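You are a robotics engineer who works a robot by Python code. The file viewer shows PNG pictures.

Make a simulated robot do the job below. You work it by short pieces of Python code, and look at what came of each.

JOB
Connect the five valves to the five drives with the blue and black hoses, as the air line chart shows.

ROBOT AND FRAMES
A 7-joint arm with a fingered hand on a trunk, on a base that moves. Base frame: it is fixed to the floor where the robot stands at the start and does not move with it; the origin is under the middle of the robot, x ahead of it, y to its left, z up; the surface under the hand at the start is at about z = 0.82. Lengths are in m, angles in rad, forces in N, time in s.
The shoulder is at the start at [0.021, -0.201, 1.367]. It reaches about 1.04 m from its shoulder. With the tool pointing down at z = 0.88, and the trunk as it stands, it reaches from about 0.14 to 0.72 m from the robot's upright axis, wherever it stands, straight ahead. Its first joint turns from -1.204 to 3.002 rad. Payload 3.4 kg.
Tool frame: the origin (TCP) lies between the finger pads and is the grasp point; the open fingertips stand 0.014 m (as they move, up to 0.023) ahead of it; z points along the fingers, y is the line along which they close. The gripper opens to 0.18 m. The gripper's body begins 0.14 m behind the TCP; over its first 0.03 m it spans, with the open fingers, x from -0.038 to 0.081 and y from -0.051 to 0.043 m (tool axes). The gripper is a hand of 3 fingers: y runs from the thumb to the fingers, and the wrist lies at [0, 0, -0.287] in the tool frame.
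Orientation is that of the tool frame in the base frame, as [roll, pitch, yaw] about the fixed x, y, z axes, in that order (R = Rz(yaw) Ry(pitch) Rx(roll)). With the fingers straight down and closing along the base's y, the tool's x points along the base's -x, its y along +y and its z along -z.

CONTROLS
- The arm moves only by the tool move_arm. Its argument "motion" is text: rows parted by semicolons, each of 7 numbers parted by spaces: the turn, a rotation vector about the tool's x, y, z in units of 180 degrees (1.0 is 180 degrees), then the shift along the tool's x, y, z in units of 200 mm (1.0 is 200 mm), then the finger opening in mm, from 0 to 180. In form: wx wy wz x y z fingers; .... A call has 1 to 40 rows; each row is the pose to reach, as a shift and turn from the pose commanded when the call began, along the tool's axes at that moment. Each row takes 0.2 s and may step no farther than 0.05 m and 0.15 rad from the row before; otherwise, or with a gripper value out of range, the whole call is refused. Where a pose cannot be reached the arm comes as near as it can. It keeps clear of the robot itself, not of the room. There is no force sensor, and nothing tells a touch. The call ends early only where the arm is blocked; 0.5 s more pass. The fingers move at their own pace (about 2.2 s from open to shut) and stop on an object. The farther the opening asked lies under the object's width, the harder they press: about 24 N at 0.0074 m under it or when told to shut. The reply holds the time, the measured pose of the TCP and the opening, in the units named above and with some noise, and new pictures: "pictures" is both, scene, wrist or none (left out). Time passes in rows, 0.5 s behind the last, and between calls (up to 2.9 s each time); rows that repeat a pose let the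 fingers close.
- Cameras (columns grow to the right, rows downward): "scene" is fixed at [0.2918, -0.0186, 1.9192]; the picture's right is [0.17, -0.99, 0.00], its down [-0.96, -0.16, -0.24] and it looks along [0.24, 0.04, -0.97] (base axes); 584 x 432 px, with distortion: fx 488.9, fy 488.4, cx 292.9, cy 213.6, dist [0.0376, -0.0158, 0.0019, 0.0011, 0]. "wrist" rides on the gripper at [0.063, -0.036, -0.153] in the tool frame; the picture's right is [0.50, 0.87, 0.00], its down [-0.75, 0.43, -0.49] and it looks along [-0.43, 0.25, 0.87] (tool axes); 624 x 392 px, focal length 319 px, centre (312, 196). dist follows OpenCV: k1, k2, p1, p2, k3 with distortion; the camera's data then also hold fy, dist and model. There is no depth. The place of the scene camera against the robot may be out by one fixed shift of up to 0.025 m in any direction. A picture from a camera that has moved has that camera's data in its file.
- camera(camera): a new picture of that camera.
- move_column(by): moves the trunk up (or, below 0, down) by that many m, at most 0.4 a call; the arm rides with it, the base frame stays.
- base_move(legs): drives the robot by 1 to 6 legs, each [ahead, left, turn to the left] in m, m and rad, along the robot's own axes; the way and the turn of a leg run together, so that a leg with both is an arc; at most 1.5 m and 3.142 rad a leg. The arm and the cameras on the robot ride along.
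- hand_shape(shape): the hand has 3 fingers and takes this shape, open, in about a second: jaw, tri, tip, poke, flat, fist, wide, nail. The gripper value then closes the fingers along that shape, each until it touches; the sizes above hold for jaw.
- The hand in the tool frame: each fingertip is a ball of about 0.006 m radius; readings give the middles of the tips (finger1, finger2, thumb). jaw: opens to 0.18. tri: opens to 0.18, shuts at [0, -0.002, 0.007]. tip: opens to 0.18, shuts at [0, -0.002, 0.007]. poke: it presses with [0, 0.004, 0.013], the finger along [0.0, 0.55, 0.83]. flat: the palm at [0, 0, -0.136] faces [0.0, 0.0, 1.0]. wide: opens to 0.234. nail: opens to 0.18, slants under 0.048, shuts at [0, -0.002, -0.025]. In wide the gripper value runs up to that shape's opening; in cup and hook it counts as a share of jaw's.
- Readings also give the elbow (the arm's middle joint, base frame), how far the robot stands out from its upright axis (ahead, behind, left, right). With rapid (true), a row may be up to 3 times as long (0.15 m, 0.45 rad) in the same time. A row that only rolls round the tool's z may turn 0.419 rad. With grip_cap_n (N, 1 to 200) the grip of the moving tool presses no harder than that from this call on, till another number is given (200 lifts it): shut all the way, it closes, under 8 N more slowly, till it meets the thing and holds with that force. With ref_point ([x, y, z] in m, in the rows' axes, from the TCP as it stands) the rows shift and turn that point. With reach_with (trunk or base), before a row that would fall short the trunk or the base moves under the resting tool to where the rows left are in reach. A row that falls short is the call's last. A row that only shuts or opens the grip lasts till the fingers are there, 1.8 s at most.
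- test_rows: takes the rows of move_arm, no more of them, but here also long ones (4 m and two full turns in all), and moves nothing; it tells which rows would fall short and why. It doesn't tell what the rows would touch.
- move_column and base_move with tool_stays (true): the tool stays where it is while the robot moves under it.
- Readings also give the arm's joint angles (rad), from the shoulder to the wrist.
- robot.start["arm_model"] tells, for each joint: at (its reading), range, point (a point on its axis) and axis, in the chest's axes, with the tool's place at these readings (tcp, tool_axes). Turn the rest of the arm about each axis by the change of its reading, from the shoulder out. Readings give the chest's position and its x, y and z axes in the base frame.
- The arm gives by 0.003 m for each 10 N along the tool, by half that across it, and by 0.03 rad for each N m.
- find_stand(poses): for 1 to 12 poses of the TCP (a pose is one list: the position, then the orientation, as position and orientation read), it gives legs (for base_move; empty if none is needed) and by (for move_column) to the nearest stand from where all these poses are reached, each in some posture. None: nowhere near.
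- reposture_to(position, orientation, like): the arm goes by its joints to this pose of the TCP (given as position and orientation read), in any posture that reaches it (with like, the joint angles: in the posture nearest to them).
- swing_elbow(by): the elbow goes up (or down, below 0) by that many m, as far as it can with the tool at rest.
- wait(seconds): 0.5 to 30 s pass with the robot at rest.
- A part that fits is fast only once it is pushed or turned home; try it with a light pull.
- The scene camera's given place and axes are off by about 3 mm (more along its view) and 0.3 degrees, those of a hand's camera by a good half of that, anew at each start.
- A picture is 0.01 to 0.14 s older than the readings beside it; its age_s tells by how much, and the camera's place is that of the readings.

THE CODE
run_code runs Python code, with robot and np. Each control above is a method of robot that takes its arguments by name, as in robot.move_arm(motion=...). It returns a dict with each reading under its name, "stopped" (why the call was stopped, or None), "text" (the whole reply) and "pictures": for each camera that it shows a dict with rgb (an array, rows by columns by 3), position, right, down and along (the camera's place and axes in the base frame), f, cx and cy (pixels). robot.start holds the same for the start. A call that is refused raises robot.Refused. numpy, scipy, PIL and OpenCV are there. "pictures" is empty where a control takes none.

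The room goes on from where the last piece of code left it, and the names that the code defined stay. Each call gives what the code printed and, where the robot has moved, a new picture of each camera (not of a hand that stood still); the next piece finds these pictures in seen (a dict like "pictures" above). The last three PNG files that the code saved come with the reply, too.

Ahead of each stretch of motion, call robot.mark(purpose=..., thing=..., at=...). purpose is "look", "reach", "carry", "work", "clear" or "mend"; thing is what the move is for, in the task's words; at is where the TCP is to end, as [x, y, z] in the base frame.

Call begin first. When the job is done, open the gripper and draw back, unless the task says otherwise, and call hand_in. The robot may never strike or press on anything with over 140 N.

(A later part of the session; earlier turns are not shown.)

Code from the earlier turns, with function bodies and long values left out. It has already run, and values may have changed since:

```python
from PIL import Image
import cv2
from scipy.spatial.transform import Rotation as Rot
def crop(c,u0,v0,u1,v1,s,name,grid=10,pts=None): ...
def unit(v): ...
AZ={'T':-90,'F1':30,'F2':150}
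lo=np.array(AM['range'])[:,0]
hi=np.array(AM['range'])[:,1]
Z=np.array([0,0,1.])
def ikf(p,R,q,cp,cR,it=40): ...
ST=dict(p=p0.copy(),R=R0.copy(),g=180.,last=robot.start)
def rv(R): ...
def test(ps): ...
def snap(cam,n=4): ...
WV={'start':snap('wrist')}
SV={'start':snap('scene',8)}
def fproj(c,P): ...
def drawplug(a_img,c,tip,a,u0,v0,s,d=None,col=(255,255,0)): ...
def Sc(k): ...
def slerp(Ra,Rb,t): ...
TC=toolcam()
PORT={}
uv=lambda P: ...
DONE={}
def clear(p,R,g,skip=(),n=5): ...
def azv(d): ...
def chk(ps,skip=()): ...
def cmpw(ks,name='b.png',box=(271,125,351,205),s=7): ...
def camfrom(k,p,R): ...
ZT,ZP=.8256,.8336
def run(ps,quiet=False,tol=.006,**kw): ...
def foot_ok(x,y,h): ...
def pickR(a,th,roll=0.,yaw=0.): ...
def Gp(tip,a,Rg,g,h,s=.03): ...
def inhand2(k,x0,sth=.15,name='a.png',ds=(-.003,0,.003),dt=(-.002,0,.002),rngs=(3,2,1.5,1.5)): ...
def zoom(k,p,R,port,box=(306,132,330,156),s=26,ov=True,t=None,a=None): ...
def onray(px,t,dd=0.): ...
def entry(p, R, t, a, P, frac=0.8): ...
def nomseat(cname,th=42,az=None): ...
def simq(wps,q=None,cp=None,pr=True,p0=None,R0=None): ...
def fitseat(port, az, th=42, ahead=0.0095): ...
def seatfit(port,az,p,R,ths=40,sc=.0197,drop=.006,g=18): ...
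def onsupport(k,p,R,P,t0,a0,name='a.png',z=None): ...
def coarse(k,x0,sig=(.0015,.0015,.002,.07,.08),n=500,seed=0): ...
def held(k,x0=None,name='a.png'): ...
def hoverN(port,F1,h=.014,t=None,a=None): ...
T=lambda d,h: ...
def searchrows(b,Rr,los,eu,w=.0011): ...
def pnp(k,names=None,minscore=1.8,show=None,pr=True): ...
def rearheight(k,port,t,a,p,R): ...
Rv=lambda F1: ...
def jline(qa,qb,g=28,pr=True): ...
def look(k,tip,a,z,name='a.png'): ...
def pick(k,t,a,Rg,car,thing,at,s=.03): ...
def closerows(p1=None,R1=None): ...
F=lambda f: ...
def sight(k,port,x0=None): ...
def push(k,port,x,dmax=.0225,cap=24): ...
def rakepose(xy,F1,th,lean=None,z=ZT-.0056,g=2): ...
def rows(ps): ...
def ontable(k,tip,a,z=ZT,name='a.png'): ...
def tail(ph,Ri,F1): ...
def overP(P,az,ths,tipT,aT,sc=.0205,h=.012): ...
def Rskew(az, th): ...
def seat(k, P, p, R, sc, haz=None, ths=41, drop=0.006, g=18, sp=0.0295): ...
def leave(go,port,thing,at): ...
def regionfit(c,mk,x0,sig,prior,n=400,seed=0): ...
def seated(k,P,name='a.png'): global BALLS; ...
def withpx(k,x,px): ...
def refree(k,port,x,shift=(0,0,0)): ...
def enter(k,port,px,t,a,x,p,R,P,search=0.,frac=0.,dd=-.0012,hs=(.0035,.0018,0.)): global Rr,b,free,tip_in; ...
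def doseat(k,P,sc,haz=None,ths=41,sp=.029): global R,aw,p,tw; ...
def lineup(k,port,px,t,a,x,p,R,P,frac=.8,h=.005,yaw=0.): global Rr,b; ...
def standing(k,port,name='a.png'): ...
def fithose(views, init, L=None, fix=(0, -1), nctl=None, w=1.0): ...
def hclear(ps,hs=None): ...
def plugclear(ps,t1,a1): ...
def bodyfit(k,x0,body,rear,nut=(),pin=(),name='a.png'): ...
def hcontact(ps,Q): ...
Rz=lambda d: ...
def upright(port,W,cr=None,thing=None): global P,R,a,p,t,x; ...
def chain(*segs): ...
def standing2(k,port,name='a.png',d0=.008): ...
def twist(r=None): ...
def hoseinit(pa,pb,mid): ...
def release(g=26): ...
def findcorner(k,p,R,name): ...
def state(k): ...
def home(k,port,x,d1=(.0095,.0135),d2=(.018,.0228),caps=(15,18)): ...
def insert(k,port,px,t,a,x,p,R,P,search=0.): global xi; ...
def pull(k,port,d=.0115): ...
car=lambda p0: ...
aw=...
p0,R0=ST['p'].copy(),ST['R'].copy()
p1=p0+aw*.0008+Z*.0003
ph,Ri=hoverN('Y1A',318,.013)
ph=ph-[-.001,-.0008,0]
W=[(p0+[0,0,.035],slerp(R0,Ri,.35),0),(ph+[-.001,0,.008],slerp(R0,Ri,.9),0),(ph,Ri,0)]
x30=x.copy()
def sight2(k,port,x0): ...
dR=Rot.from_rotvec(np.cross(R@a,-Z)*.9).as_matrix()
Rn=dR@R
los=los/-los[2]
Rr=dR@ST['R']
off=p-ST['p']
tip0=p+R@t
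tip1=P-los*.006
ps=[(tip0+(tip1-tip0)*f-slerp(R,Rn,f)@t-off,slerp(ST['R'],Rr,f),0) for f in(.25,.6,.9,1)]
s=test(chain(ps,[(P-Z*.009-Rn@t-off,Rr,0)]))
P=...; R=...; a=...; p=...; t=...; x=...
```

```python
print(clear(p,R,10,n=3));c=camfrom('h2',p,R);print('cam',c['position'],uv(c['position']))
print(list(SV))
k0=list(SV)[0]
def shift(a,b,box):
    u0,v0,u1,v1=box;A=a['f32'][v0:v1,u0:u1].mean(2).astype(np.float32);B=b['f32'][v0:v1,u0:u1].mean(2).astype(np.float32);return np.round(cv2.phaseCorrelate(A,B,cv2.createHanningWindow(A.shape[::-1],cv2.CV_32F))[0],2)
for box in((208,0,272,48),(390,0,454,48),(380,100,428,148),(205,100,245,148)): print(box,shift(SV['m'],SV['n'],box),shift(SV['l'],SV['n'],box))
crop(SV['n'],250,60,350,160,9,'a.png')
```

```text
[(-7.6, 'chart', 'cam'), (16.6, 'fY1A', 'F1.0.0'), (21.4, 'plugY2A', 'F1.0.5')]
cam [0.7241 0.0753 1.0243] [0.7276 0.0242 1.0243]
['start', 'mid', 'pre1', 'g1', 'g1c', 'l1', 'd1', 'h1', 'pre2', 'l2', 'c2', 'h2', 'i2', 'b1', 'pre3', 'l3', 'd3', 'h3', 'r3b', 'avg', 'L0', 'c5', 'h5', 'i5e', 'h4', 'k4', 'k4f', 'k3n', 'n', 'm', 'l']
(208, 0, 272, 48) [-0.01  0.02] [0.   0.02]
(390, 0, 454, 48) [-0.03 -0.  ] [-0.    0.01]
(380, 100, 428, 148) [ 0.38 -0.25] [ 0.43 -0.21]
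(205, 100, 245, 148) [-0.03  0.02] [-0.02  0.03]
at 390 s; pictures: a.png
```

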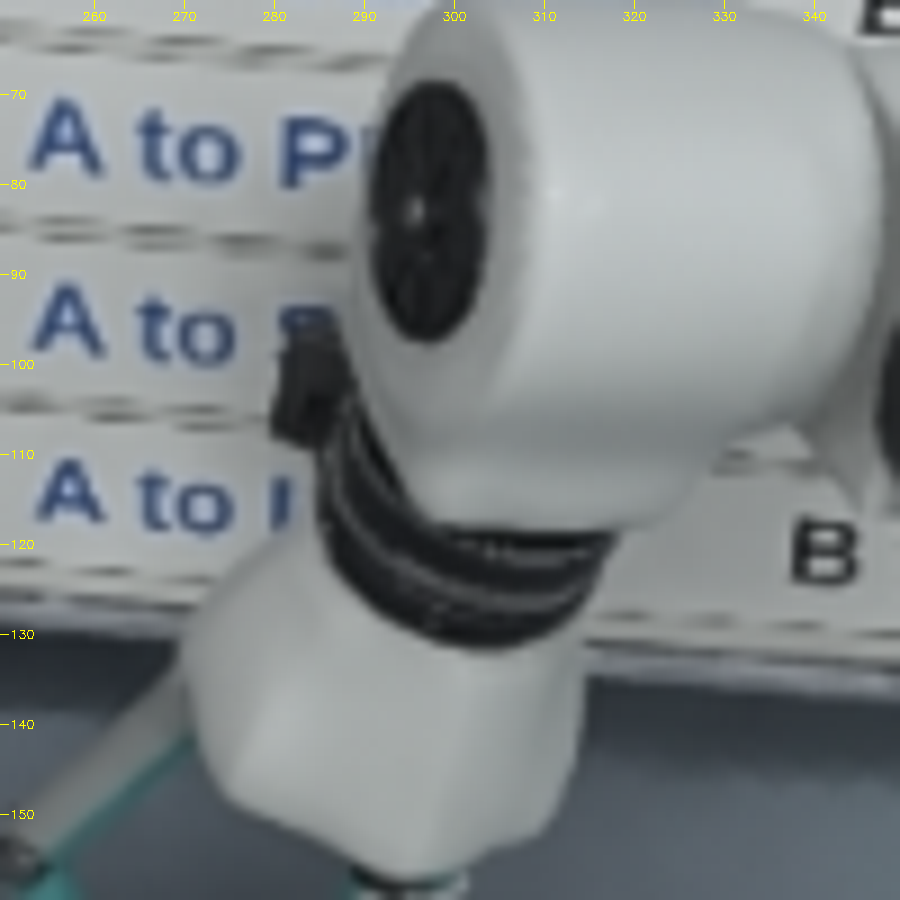

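```python
tz=R[:,2];ax=unit(np.cross(tz,-Z))
for yaw in(0,-10,-18,30):
    for back in(0,3,5):
        Rn=Rz(yaw)@Rot.from_rotvec(ax*np.radians(back)).as_matrix()@R
        print(yaw,back,np.round(np.degrees(np.arccos(-(Rn@a)[2])),1),np.round(Rn@a,2),clear(P-Z*.008-Rn@t,Rn,10,n=3,skip=('fY1A','valves')))
```

```text
0 0 2.2 [ 0.03 -0.02 -1.  ] [(-11.4, 'chart', 'cam'), (12.9, 'fY2B', 'F1.1.0'), (19.3, 'plugY2A', 'F1.0.5')]
0 3 5.2 [ 0.08 -0.05 -1.  ] [(-2.6, 'chart', 'cam'), (15.8, 'fY2B', 'F1.1.0'), (19.2, 'plugY2A', 'F1.0.5')]
0 5 7.2 [ 0.11 -0.07 -0.99] [(3.3, 'chart', 'cam'), (17.8, 'fY2B', 'F1.1.0'), (19.1, 'plugY2A', 'F1.0.7')]
-10 0 2.2 [ 0.03 -0.02 -1.  ] [(-5.5, 'chart', 'cam'), (13.2, 'plugY2A', 'F1.0.7'), (15.0, 'fY2B', 'F1.1.0')]
-10 3 5.2 [ 0.07 -0.06 -1.  ] [(2.5, 'chart', 'cam'), (13.0, 'plugY2A', 'F1.0.7'), (17.6, 'fY2A', 'F1.0.5')]
-10 5 7.2 [ 0.09 -0.08 -0.99] [(7.9, 'chart', 'cam'), (12.9, 'plugY2A', 'F1.0.7'), (18.3, 'fY2A', 'F1.0.5')]
-18 0 2.2 [ 0.03 -0.03 -1.  ] [(1.7, 'chart', 'cam'), (8.0, 'plugY2A', 'F1.0.7'), (13.2, 'fY2A', 'F1.0.5')]
-18 3 5.2 [ 0.06 -0.07 -1.  ] [(7.9, 'plugY2A', 'F1.0.7'), (9.0, 'chart', 'cam'), (14.6, 'fY2A', 'F1.0.5')]
-18 5 7.2 [ 0.08 -0.1  -0.99] [(7.8, 'plugY2A', 'F1.0.8'), (13.8, 'chart', 'cam'), (15.5, 'fY2A', 'F1.0.5')]
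30 0 2.2 [ 0.04 -0.   -1.  ] [(-7.5, 'chart', 'cam'), (9.2, 'fY1B', 'F1.0.7'), (10.3, 'plugY2A', 'F2.0.8')]
30 3 5.2 [ 0.09 -0.   -1.  ] [(2.6, 'chart', 'cam'), (11.0, 'plugY2A', 'F2.0.8'), (11.3, 'fY1B', 'F1.0.7')]
30 5 7.2 [ 0.12 -0.   -0.99] [(9.4, 'chart', 'cam'), (11.7, 'plugY2A', 'F2.0.8'), (12.8, 'fY1B', 'F1.0.7')]
at 390 s; pictures: none, as the robot has not moved
```

```python
dR=Rz(-17)@Rot.from_rotvec(ax*np.radians(1.5)).as_matrix();Rn=dR@R;los=Rn@unit(t-TC['position']);los=los/-los[2];Rr=dR@ST['R'];off=p-ST['p'];tip0=p+R@t;tip1=P-los*.0045
ps=[(tip0+(tip1-tip0)*f-slerp(R,Rn,f)@t-off,slerp(ST['R'],Rr,f),0) for f in(.35,.8,1)];s=test(chain(ps,[(P-Z*.009-Rn@t-off,Rr,0)]));c_=clear(P-Z*.008-Rn@t,Rn,10,n=3,skip=('fY1A','valves'));print(s[:30],c_)
if s.startswith('every') and c_[0][0]>2:
    run(ps);t,a,x,p,R,P=sight2('h3','Y1A',x30)
    SV['n']=snap('scene',10);im=crop(SV['n'],250,175,290,215,20,None,grid=5);drawplug(im,Sc('n'),p+R@t,R@a,250,175,20);Image.fromarray(im).save('b.png');Image.fromarray(zoom('h3',p,R,'Y1A',box=(302,128,334,160),s=22,t=t,a=a)).save('c.png')
```

```text
every row is in reach
fingerti [(4.3, 'chart', 'cam'), (8.6, 'plugY2A', 'F1.0.7'), (14.2, 'fY2A', 'F1.0.5')]
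t 391.3 pos [0.5996 0.0892 0.9094] err mm [-0.1 -0.2 -0.6] rot [ 0.4  4.9 -1.1] w 0.012 q [ 1.46  1.53 -1.92  1.31 -0.95  1.2  -0.66] 
tips [[4.9, 2.1, 4.9], [-7.4, 6.4, 6.4], [0.3, -8.7, 6.4]] chest z 1.3139
score 46.5 edges [[0, 36, 28]] rms 0.47
centre [-6.7 -2.3  3.1] tip [ 6.1  2.3 26.5] a [0.4731 0.1705 0.8643] theta 29.8 ball dist [9.8, 8.5, 8.6] s [19.3, 23.0, 22.0] pinch above axis 1.2
rings ['Y1B', 'Y2B', 'Y3B'] res 0.2 vs cmd [-2.4 -1.2 -0.9] [ 1.   4.5 -2.1]
tip px [319.5 146.5] tip-port [ 3.7 -0.7  4.1] axis [ 0.043 -0.044 -0.998] port px [320.8 147. ]
at 391 s; pictures: scene, wrist, a.png, b.png, c.png
```

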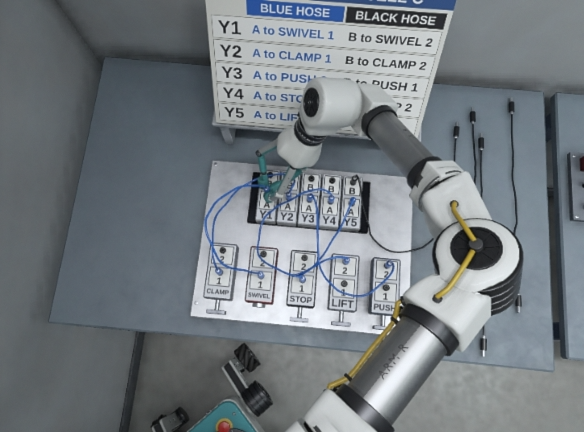

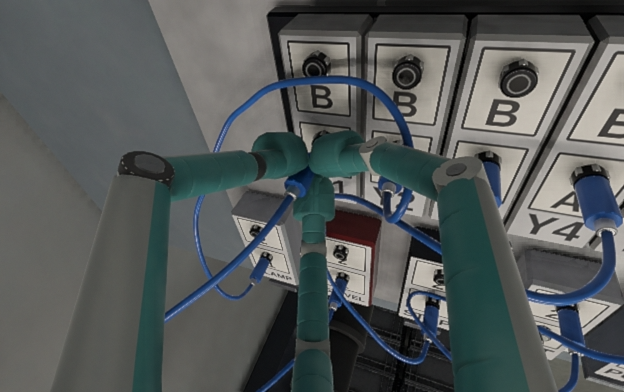

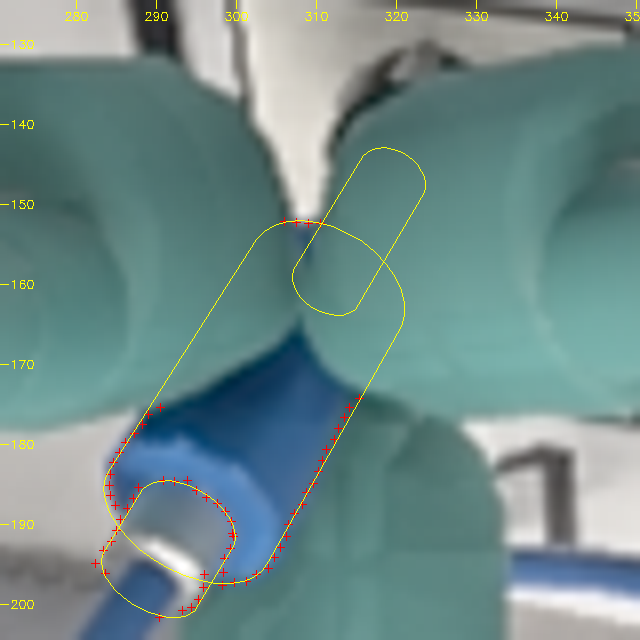

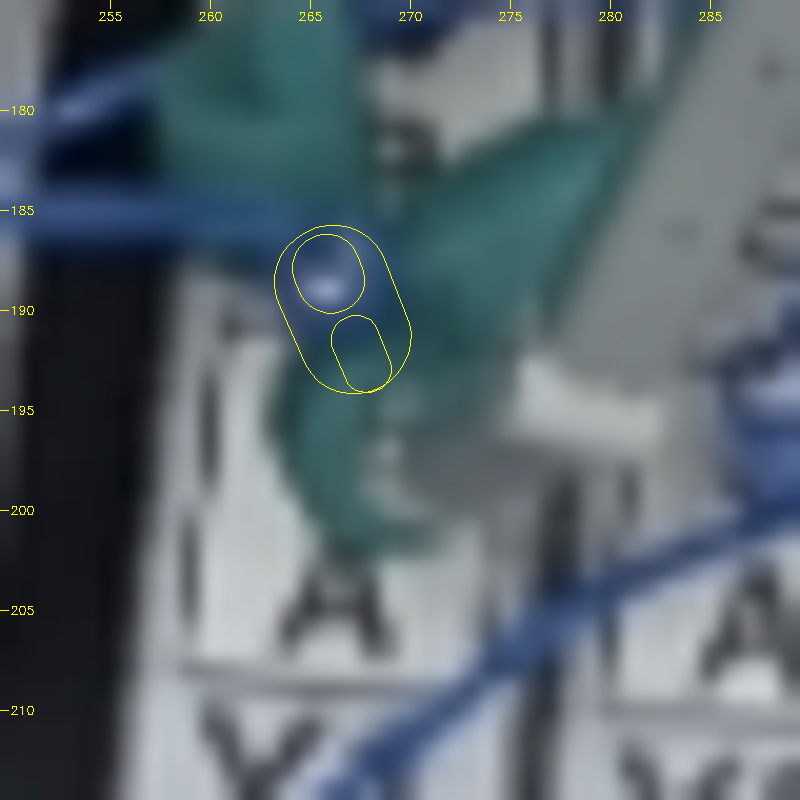

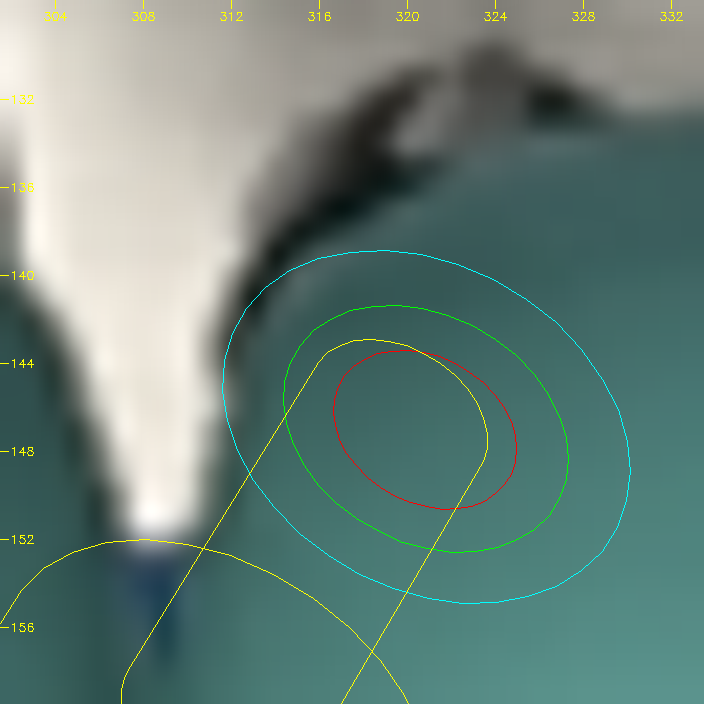

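```python
t_=onray(np.array([319.9,146.5]),t,-.0007);b,Rr,los=entry(p,R,t_,a,P,frac=0.);free=p-ST['p'];c=camfrom('h3',p,R);u0=fproj(c,P)[0];eu=unit(np.cross(Z,los))
ps=searchrows(b,Rr,los,eu,.0009)[:-1]+[(b-Z*.006,Rr,0)]
r=run(ps);x0=x.copy();t2,a2,x2,p3,R3,_=sight2('i','Y1A',x0);print('give',np.round((p3-ST['p']-free)*1e3,1),'moved in hand',np.round((t2-t)*1e3,1));cmpw(['h3','i'],box=(274,124,334,204),s=8)
```

```text
t 393.5 pos [0.5955 0.0893 0.8999] err mm [-0.1 -1.2  0.5] rot [ 0.8  3.6 -0.5] w 0.0111 q [ 1.44  1.52 -1.93  1.31 -0.94  1.18 -0.67] 
tips [[4.5, 2.3, 3.6], [-7.8, 5.9, 5.4], [0.8, -8.2, 4.5]] chest z 1.3127
score 43.6 edges [[0, 31, 32]] rms 0.51
centre [-6.9 -2.4  2.3] tip [ 6.7  0.8 25.5] a [0.5029 0.1191 0.8561] theta 30.0 ball dist [10.0, 8.3, 8.5] s [19.6, 23.8, 22.0] pinch above axis 1.8
rings ['Y1B', 'Y2B', 'Y3B'] res 0.1 vs cmd [-1.5 -2.1  0.5] [ 0.9  3.7 -0.2]
tip px [317.9 145.1] tip-port [ 1.9  0.2 -4.2] axis [ 0.096 -0.015 -0.995] port px [316. 152.]
give [ 0.8 -0.8  1.4] moved in hand [ 0.6 -1.5 -1. ]
at 394 s; pictures: scene, wrist, a.png, b.png
```

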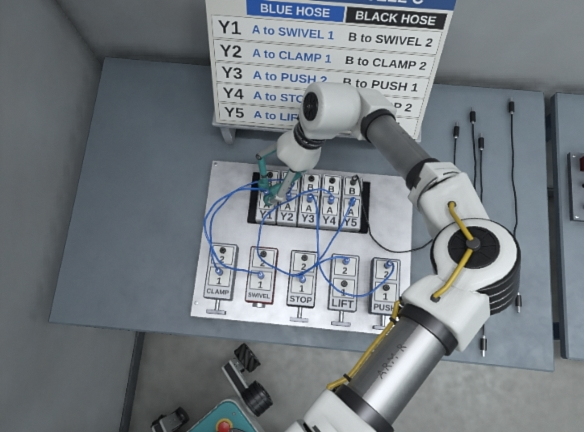

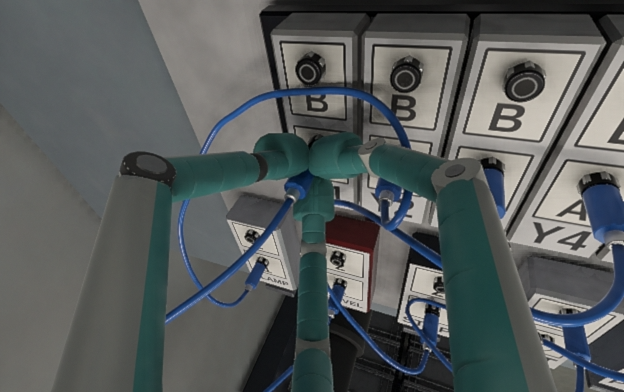

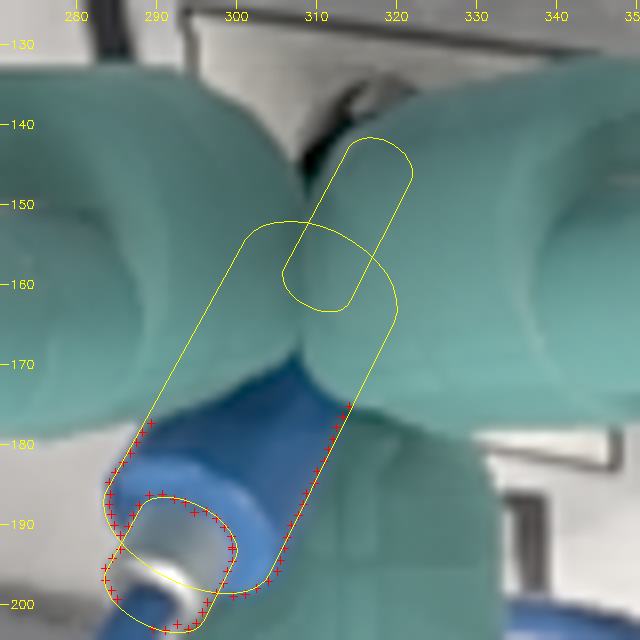

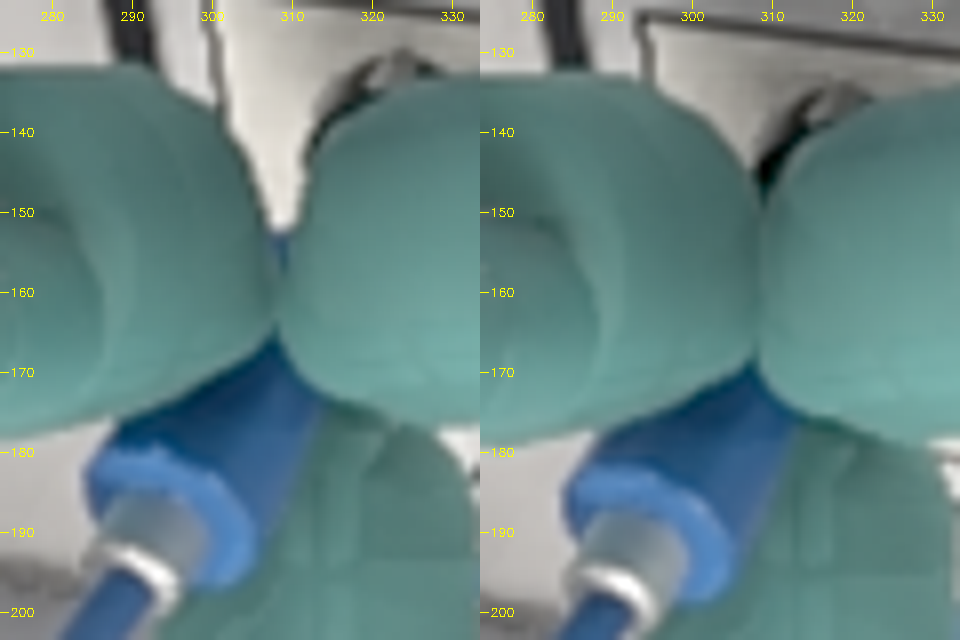

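```python
c_=clear(b+free-Z*.009,R,10,n=2,skip=('fY1A','valves'));print(c_)
r=run([(b-Z*.008+[.0003,0,0],Rr,0),(b-Z*.010+[.0005,0,0],Rr,0)]);t2,a2,x2,p3,R3,_=sight2('i2','Y1A',x2);print('give',np.round((p3-ST['p']-free)*1e3,1),'moved in hand',np.round((t2-t)*1e3,1));cmpw(['i','i2'],box=(274,124,334,204),s=8)
```

```text
[(2.5, 'chart', 'cam'), (8.4, 'plugY2A', 'F1.0.7')]
t 394.1 pos [0.5947 0.0891 0.8967] err mm [-1.4 -1.4  1.3] rot [ 1.7  5.4 -2.5] w 0.0112 q [ 1.43  1.52 -1.93  1.31 -0.94  1.18 -0.67] 
tips [[4.5, 2.3, 3.6], [-7.8, 5.9, 5.4], [0.8, -8.2, 4.5]] chest z 1.3127
score 43.9 edges [[0, 31, 31]] rms 0.5
centre [-7.1 -2.5  2. ] tip [ 6.6  0.8 25. ] a [0.5069 0.1212 0.8535] theta 30.3 ball dist [9.9, 8.3, 8.5] s [19.2, 23.4, 21.6] pinch above axis 1.8
rings ['Y1B', 'Y2B', 'Y3B'] res 0.2 vs cmd [-1.9 -2.2  1.9] [ 2.   4.9 -1.2]
tip px [317.8 145.5] tip-port [ 2.1  0.  -6.4] axis [ 0.098 -0.019 -0.995] port px [314.2 154.8]
give [ 0.5 -1.   2.8] moved in hand [ 0.5 -1.5 -1.4]
at 394 s; pictures: scene, wrist, a.png, b.png
```

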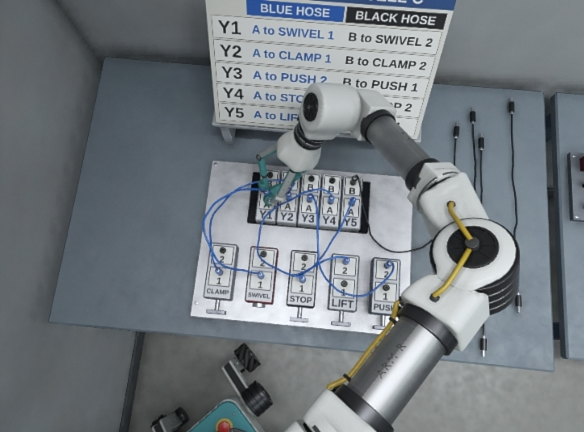

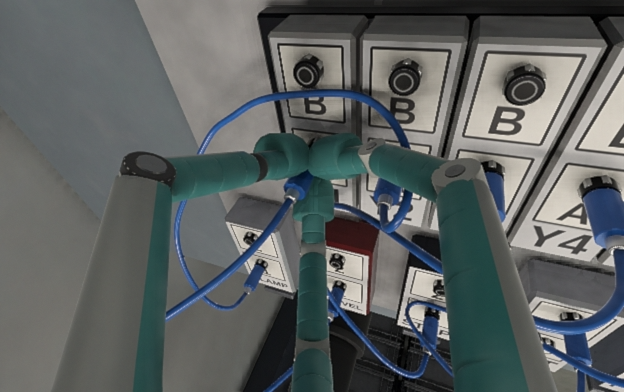

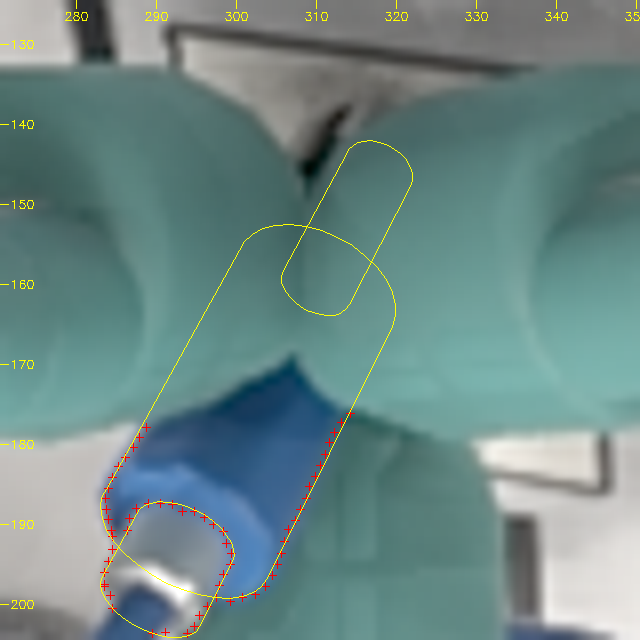

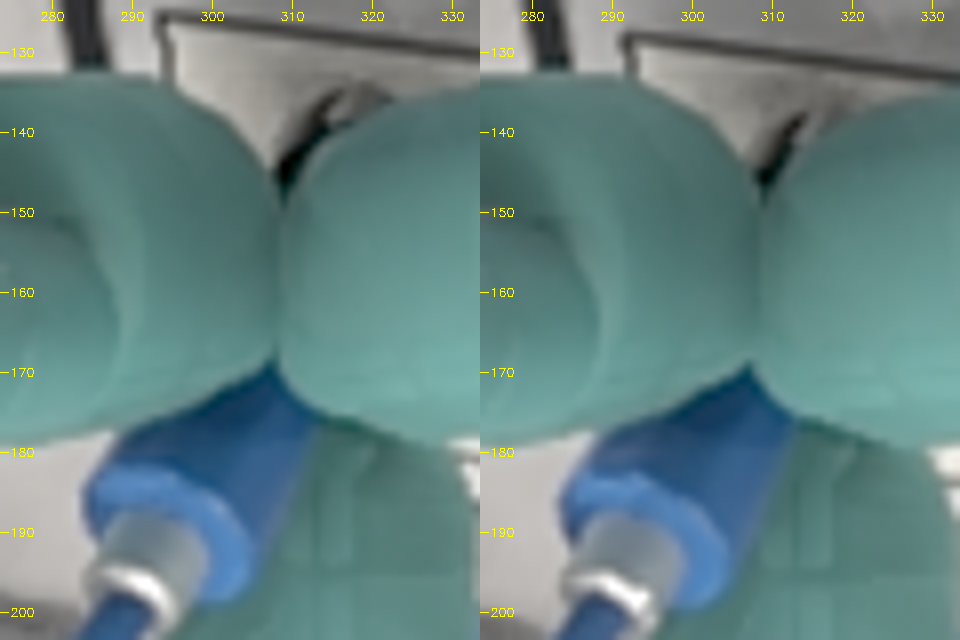

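```python
def regrip_rows(P,depth,Rn,Rcur,pcur,free,g=23,sb=.0275,shift=(0,0,0)):
    cT=np.array([0,0,.0065]);dRc=ST['R']@Rcur.T;c0=pcur+Rcur@cT;c1=P+np.array(shift)+Z*(sb-depth);n=max(2,int(np.ceil(np.linalg.norm(rv(Rcur.T@Rn))/.12)))
    ps=[(pcur-free,ST['R'],16),(pcur-free+Z*.001,ST['R'],g)]
    for f in np.arange(1,n+1)/n:
        Rf=slerp(Rcur,Rn,f);ps.append((c0+(c1-c0)*min(1,f*1.5)-Rf@cT-free,dRc@Rf,g))
    return ps
Rn=pickR(azv(308),93.5)
print(np.round(Rn[:,2],3),np.round(R3[:,2],3))
ps=regrip_rows(P,.0064,Rn,R3,p3,free,shift=(-.0005,.0003,0))
for q,R_,g in ps:
    tq=np.array([np.r_[azv(AZ[k])[:2]*(.006+g/2000),.007] for k in('F1','F2','T')]);Q=q+free+tq@R_.T-P;print(np.round(np.linalg.norm(Q[:,:2],axis=1)*1e3,1),np.round(Q[:,2]*1e3,1),clear(q+free,R_,g,n=2))
s=test(ps);print(s[:30])
if s.startswith('every'):
    robot.mark(purpose='work',thing='push the blue plug into Y1A',at=(ps[-1][0]-Z*.007).tolist());run(ps);WV['m']=snap('wrist',4);tw,aw,p,R=standing2('m','Y1A')
```

```text
[-0.038  0.048 -0.998] [-0.294  0.341 -0.893]
[16.3 11.5 13.2] [ 6.5 16.6 14.8] [(3.4, 'chart', 'cam'), (4.7, 'fY1A', 'F1.0.0')]
[19.4 14.8 16.6] [ 5.9 18.6 16.4] [(3.9, 'chart', 'cam'), (7.0, 'fY1A', 'F1.0.0')]
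[18.5 16.  16.7] [ 9.5 19.4 17.9] [(8.2, 'fY1A', 'F1.0.0'), (9.4, 'plugY2A', 'F1.0.5')]
[17.4 17.1 17.1] [14.2 21.3 20.4] [(9.9, 'plugY2A', 'F1.0.7'), (11.0, 'fY1A', 'F1.0.0')]
[16.7 17.9 17.6] [17.9 22.2 21.8] [(10.6, 'plugY2A', 'F1.0.7'), (13.9, 'fY1A', 'F1.0.0')]
[16.9 17.9 17.6] [19.6 21.1 21.1] [(11.7, 'plugY2A', 'F1.0.7'), (15.5, 'fY1A', 'F1.0.0')]
every row is in reach
fingerti
t 396.4 pos [0.5908 0.0949 0.9059] err mm [-1.   0.2 -1. ] rot [ 5.   7.1 -0.1] w 0.0229 q [ 1.53  1.51 -1.83  1.59 -1.52  1.24 -0.27] 
tips [[15.7, 9.2, 7.7], [-15.7, 8.9, 7.3], [0.9, -17.3, 6.3]] chest z 1.3134
rings ['Y1B', 'Y2B', 'Y4B', 'CLAMP2'] res 0.2 vs cmd [-2.  -1.8 -1.1] [5.9 6.7 0.3]
m Y1A depth mm 9.9 tilt [ 0.148 -0.023] shift [0.1 0.3] score 45.5
at 397 s; pictures: scene, wrist, a.png
```

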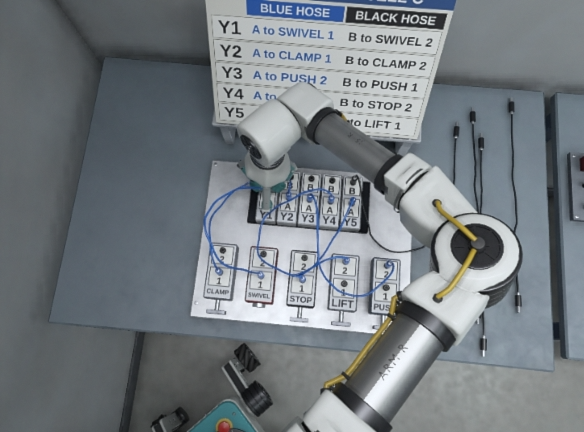

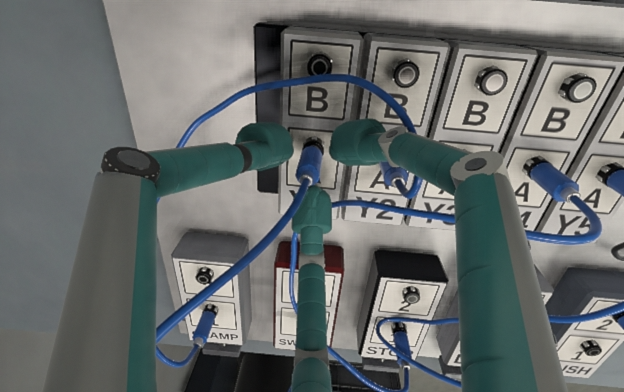

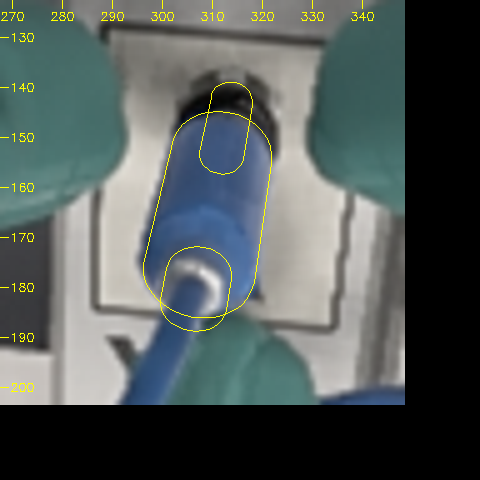

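```python
free=p-ST['p'];Rr=ST['R'].copy();g0=P+[0,0,.0183]-R@np.array([0,0,.0065])-free
r=run([(g0,Rr,20),(g0,Rr,11),(g0,Rr,0)],grip_cap_n=15,quiet=True);p3,R3,g,tw_=state('m2');t,a,x,im=held('m2',np.r_[0,0,.0065,0,.07],name=None);print(np.round((p3+R3@t-P)*1e3,1))
b=g0+Z*.0078
if np.abs(tw_).max()<20: ok=home('y1','Y1A',x,d1=(.0115,.0155),d2=(.020,.024))
```

```text
m2 give [ 0.7 -0.3 -0.3] twist [ 1. -7.  3.]
m2 n [13, 23, 18, 15] res [0.07, 0.14, -0.24, 0.18] rms 0.77 tip [ 1.3 -0.6 33.5] a [0.101 0.005 0.995] th 5.2 ball [10.1, 10.3, 10.2] s [26.6, 28.6, 26.9]
score 33.0 tip px [311.3 146.5]
[ 1.   1.2 -9.1]
j1y1 give [0.7 0.4 4.9] twist [ 1. -8.  7.]
jy1 give [0.6 0.2 7.4] twist [ 4. -5.  8.]
jy1 n [8, 22, 7, 15] res [0.05, 0.19, -0.22, 0.06] rms 0.77 tip [-0.4 -0.7 32.3] a [ 0.068 -0.008  0.998] th 3.2 ball [9.7, 9.6, 9.3] s [26.9, 27.1, 26.7]
score 29.5 tip px [309.7 149.4]
tip-port [ -0.3   2.4 -16.2]
jy1 rear disc px [307.4 179.4] depth of pin mm 13.5 miss 1.2
at 400 s; pictures: scene, wrist, a.png
```

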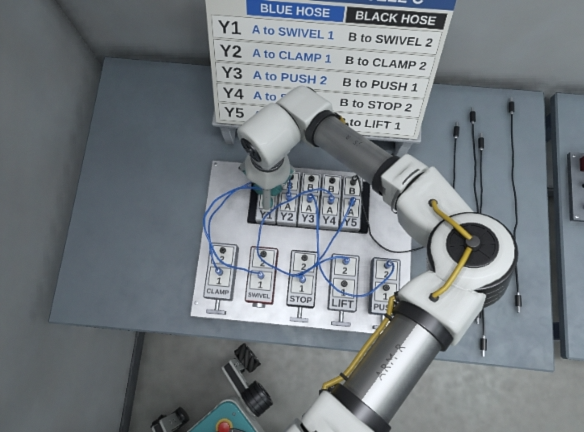

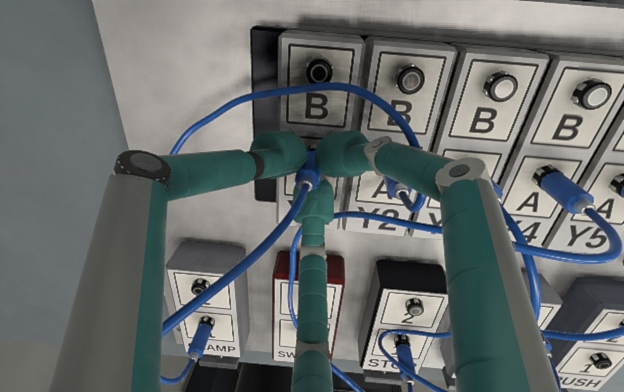

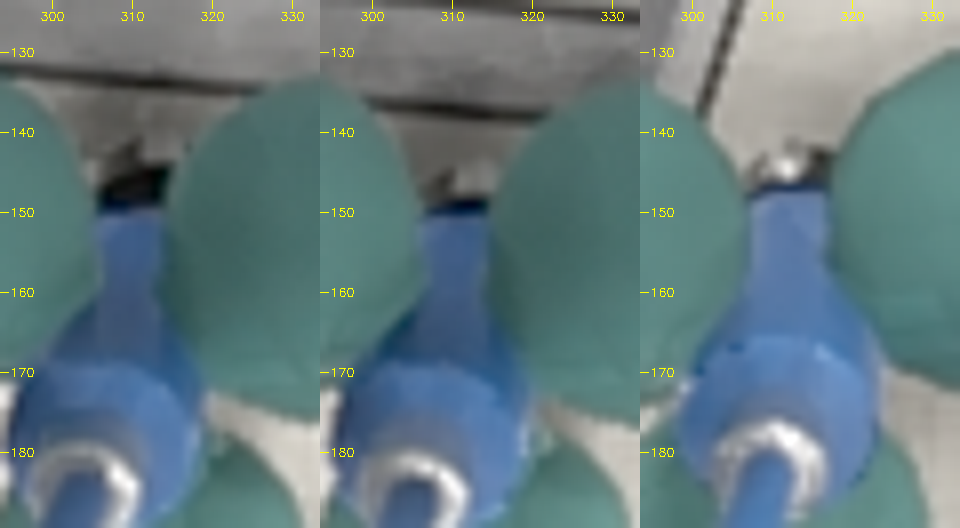

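```python
pull('ky1','Y1A',d=.013)
DONE['Y1A']='blue'
p0,R0=ST['p'].copy(),ST['R'].copy()
go=chain(release(24),([(p0+Z*.16,R0,26)],dict(vmax=.04,wmax=.14)));s=test(go);print(s[:30],chk(go[3:]))
robot.mark(purpose='clear',thing='blue plug in Y1A',at=go[-1][0].tolist());run(go,tol=.02);WV['l']=snap('wrist');SV['l']=snap('scene',8)
for k in('Y1A','Y2A','Y3A','Y4A'): standing('l',k,name=None)
crop(SV['l'],170,130,420,320,5,'a.png')
```

```text
ky1 give [ 0.7 -0.1 -1.9] twist [ 4. -3.  6.]
every row is in reach
fingerti (6.5, 'plugY1A', 'F1.0.0', 0)
t 402.7 pos [0.5909 0.0949 1.058 ] err mm [-1.  -0.  -1.1] rot [-0.   2.6 -3.9] w 0.0256 q [ 1.66  1.55 -1.57  1.64 -1.51  1.64 -0.24] 
tips [[16.1, 10.2, 6.8], [-16.5, 9.4, 7.1], [0.8, -19.3, 7.4]] chest z 1.3143
rings ['Y1B', 'Y3B'] res 0.2 vs cmd [-1.5 -0.9 -0.9] [ 0.5  2.6 -2.3]
l Y1A depth mm 12.9 tilt [ 0.002 -0.003] score 23.2
rings ['Y1B', 'Y3B'] res 0.2 vs cmd [-1.5 -0.9 -0.9] [ 0.5  2.6 -2.3]
l Y2A depth mm 11.1 tilt [0.001 0.004] score 24.7
rings ['Y1B', 'Y3B'] res 0.2 vs cmd [-1.5 -0.9 -0.9] [ 0.5  2.6 -2.3]
l Y3A depth mm 13.9 tilt [-0.002 -0.002] score 28.6
rings ['Y1B', 'Y3B'] res 0.2 vs cmd [-1.5 -0.9 -0.9] [ 0.5  2.6 -2.3]
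l Y4A depth mm 13.6 tilt [0.    0.012] score 29.3
at 403 s; pictures: scene, wrist, b.png, a.png
```

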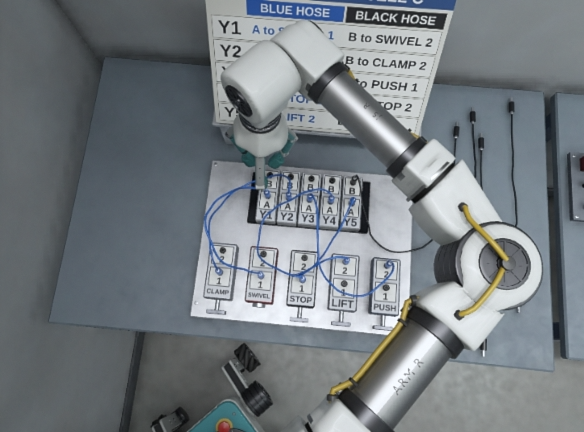

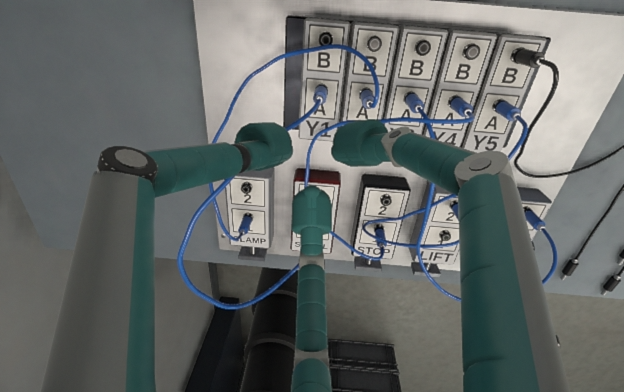

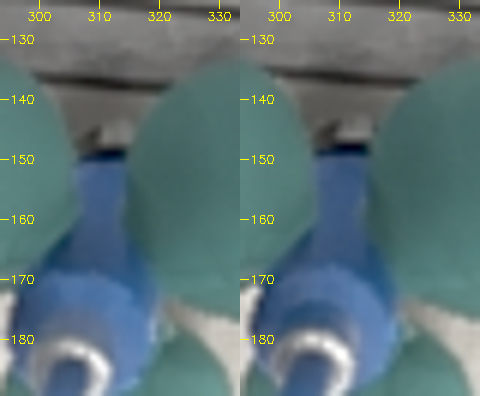

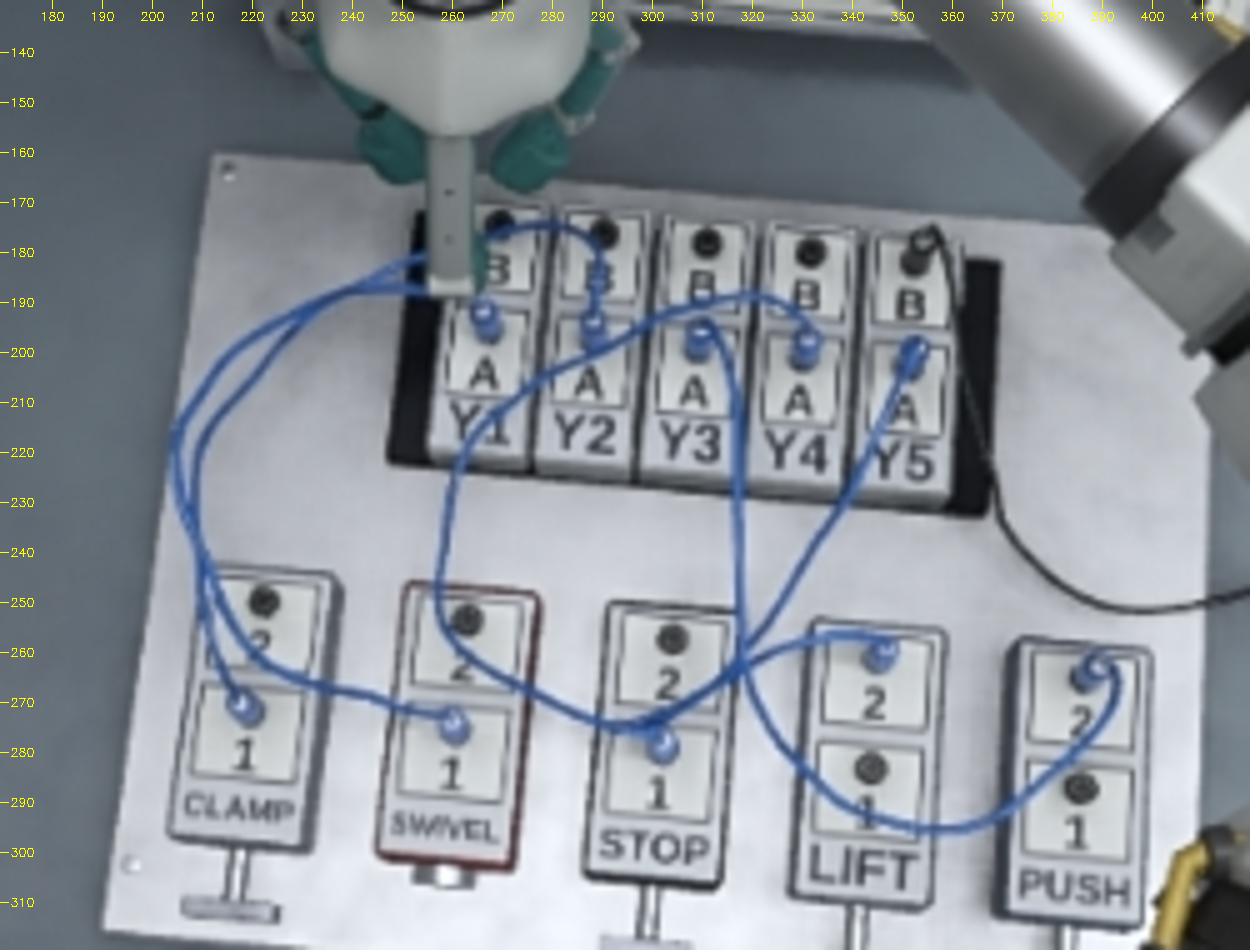

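```python
def standc(st):
    x,y,h,z=st;tilt=Rot.from_euler('y',(1.39-z)*.17).as_matrix();Rz_=Rot.from_euler('z',h).as_matrix();return np.array([x,y,z])+Rz_@[.004+(1.39-z)*.03,-.005,0],Rz_@tilt
def simst(st,seq,q=None,start=None):
    cp_,cR=standc(st);q=np.array(ST['last']['joint angles']) if q is None else q.copy();out=[]
    p0,R0=start;q,e,P_=ikf(p0,R0,q,cp_,cR,it=80)
    for nm,p,R in seq:
        n=int(np.ceil(max(np.linalg.norm(rv(R0.T@R))/.3,np.linalg.norm(p-p0)/.08,1)));em=0
        for i in range(n):
            q,e,P_=ikf(p0+(p-p0)*(i+1)/n,slerp(R0,R,(i+1)/n),q,cp_,cR,it=22);em=max(em,e)
        m=np.minimum(q-lo,hi-q);p0,R0=p,R
        if nm: out.append((nm,round(float(m.min() if em<.01 else -em),2),int(m.argmin())+1,np.round(q,2)))
    return out
def PK(x,y,az,th=45): R=pickR(azv(az),th);return Gp(np.array([x,y,ZT]),azv(az),R,16,0),R
def VV(x,y,z,az,th=88): return np.array([x,y,z]),pickR(azv(az),th)
def HV(port,F1): p,R=hoverN(port,F1,-.013);return p,R
seq=[('',*VV(.5,-.2,1.05,240,75)),('k2n',*PK(.35,-.327,180)),('k4n',*PK(.33,-.41,180)),('k5n',*PK(.435,-.477,180,48)),('FR140',*nomseat('PUSHFR',41,142)),('',*VV(.5,-.1,1.06,135,90)),('Y1B124',*HV('Y1B',128)),('Y4B124',*HV('Y4B',128)),('Y4B160',*HV('Y4B',160)),
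 ('',*VV(.6,-.15,1.06,240,80)),('far-45',*PK(.69,-.26,315)),('far10',*PK(.86,-.31,10)),('',*VV(.65,-.33,.95,290,60)),('',*VV(.58,-.3,.95,200,55)),('FR150',*nomseat('PUSHFR',41,150)),('',*VV(.5,-.05,1.04,140,60)),('SW2',*fitseat('SWIVEL2',130,41)),('SW2v',*HV('SWIVEL2',130)),('CL2v',*HV('CLAMP2',140)),('ST2v',*HV('STOP2',140)),('LI1v',*HV('LIFT1',140)),('PU1v',*HV('PUSH1',140))]
start=VV(.55,-.05,1.06,300,88)
for st in[(-.0665,.1117,.863,1.31),(-.04,.06,.5,1.30),(0,0,0,1.28),(0,0,0,1.34),(.04,.05,0,1.30),(.02,-.02,.3,1.30),(.05,-.05,.5,1.32)]:
    o=simst(st,seq,start=start);print(st,foot_ok(*st[:3]),' '.join('%s:%.2f/%d'%x[:3] for x in o))
```

```text
(-0.0665, 0.1117, 0.863, 1.31) (np.float64(0.063), np.float64(0.292)) k2n:0.50/3 k4n:0.46/3 k5n:-0.21/3 FR140:-0.13/6 Y1B124:-0.03/7 Y4B124:0.20/7 Y4B160:0.67/2 far-45:0.43/5 far10:0.19/5 FR150:-0.12/6 SW2:0.83/2 SW2v:-0.25/2 CL2v:-0.26/2 ST2v:0.03/4 LI1v:0.01/4 PU1v:0.17/4
(-0.04, 0.06, 0.5, 1.3) (np.float64(0.143), np.float64(0.297)) k2n:0.39/6 k4n:0.39/6 k5n:0.23/6 FR140:0.31/6 Y1B124:-0.01/7 Y4B124:0.15/7 Y4B160:0.67/6 far-45:0.39/5 far10:0.23/7 FR150:0.26/6 SW2:0.74/3 SW2v:-0.30/7 CL2v:-0.08/6 ST2v:0.10/7 LI1v:0.12/7 PU1v:0.30/4
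(0, 0, 0, 1.28) (np.float64(0.273), np.float64(0.272)) k2n:0.31/6 k4n:0.27/6 k5n:0.15/6 FR140:0.28/6 Y1B124:0.11/7 Y4B124:0.15/7 Y4B160:0.64/3 far-45:0.45/3 far10:0.60/3 FR150:0.20/6 SW2:0.69/3 SW2v:-0.27/3 CL2v:-0.12/2 ST2v:-0.18/3 LI1v:-0.30/7 PU1v:-0.08/7
(0, 0, 0, 1.34) (np.float64(0.273), np.float64(0.272)) k2n:0.35/6 k4n:0.33/6 k5n:-0.08/4 FR140:-0.05/6 Y1B124:0.12/7 Y4B124:0.16/7 Y4B160:0.70/7 far-45:0.45/3 far10:-0.20/3 FR150:0.16/6 SW2:0.74/3 SW2v:-0.45/3 CL2v:-0.27/2 ST2v:-0.38/3 LI1v:-1.00/3 PU1v:-1.47/3
(0.04, 0.05, 0, 1.3) (np.float64(0.226), np.float64(0.316)) k2n:0.34/6 k4n:0.30/6 k5n:0.21/6 FR140:0.31/6 Y1B124:-0.03/7 Y4B124:0.07/7 Y4B160:0.63/3 far-45:0.43/3 far10:-0.23/3 FR150:0.26/6 SW2:0.69/3 SW2v:-0.46/3 CL2v:-0.31/2 ST2v:-0.64/3 LI1v:-1.14/3 PU1v:-1.64/3
(0.02, -0.02, 0.3, 1.3) (np.float64(0.259), np.float64(0.322)) k2n:0.43/6 k4n:0.39/6 k5n:0.29/6 FR140:0.47/6 Y1B124:-0.14/7 Y4B124:-0.10/7 Y4B160:0.45/7 far-45:0.43/3 far10:0.34/3 FR150:0.41/6 SW2:0.62/7 SW2v:-0.74/3 CL2v:-0.61/3 ST2v:-0.95/3 LI1v:-1.35/3 PU1v:-1.73/3
(0.05, -0.05, 0.5, 1.32) (np.float64(0.259), np.float64(0.379)) k2n:0.53/3 k4n:0.59/6 k5n:0.46/6 FR140:0.65/6 Y1B124:-0.28/7 Y4B124:0.07/7 Y4B160:0.34/6 far-45:0.44/5 far10:0.32/5 FR150:0.59/6 SW2:0.58/7 SW2v:-0.93/3 CL2v:-0.84/3 ST2v:-1.23/3 LI1v:-1.39/3 PU1v:-1.79/3
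at 403 s; pictures: none, as the robot has not moved
```

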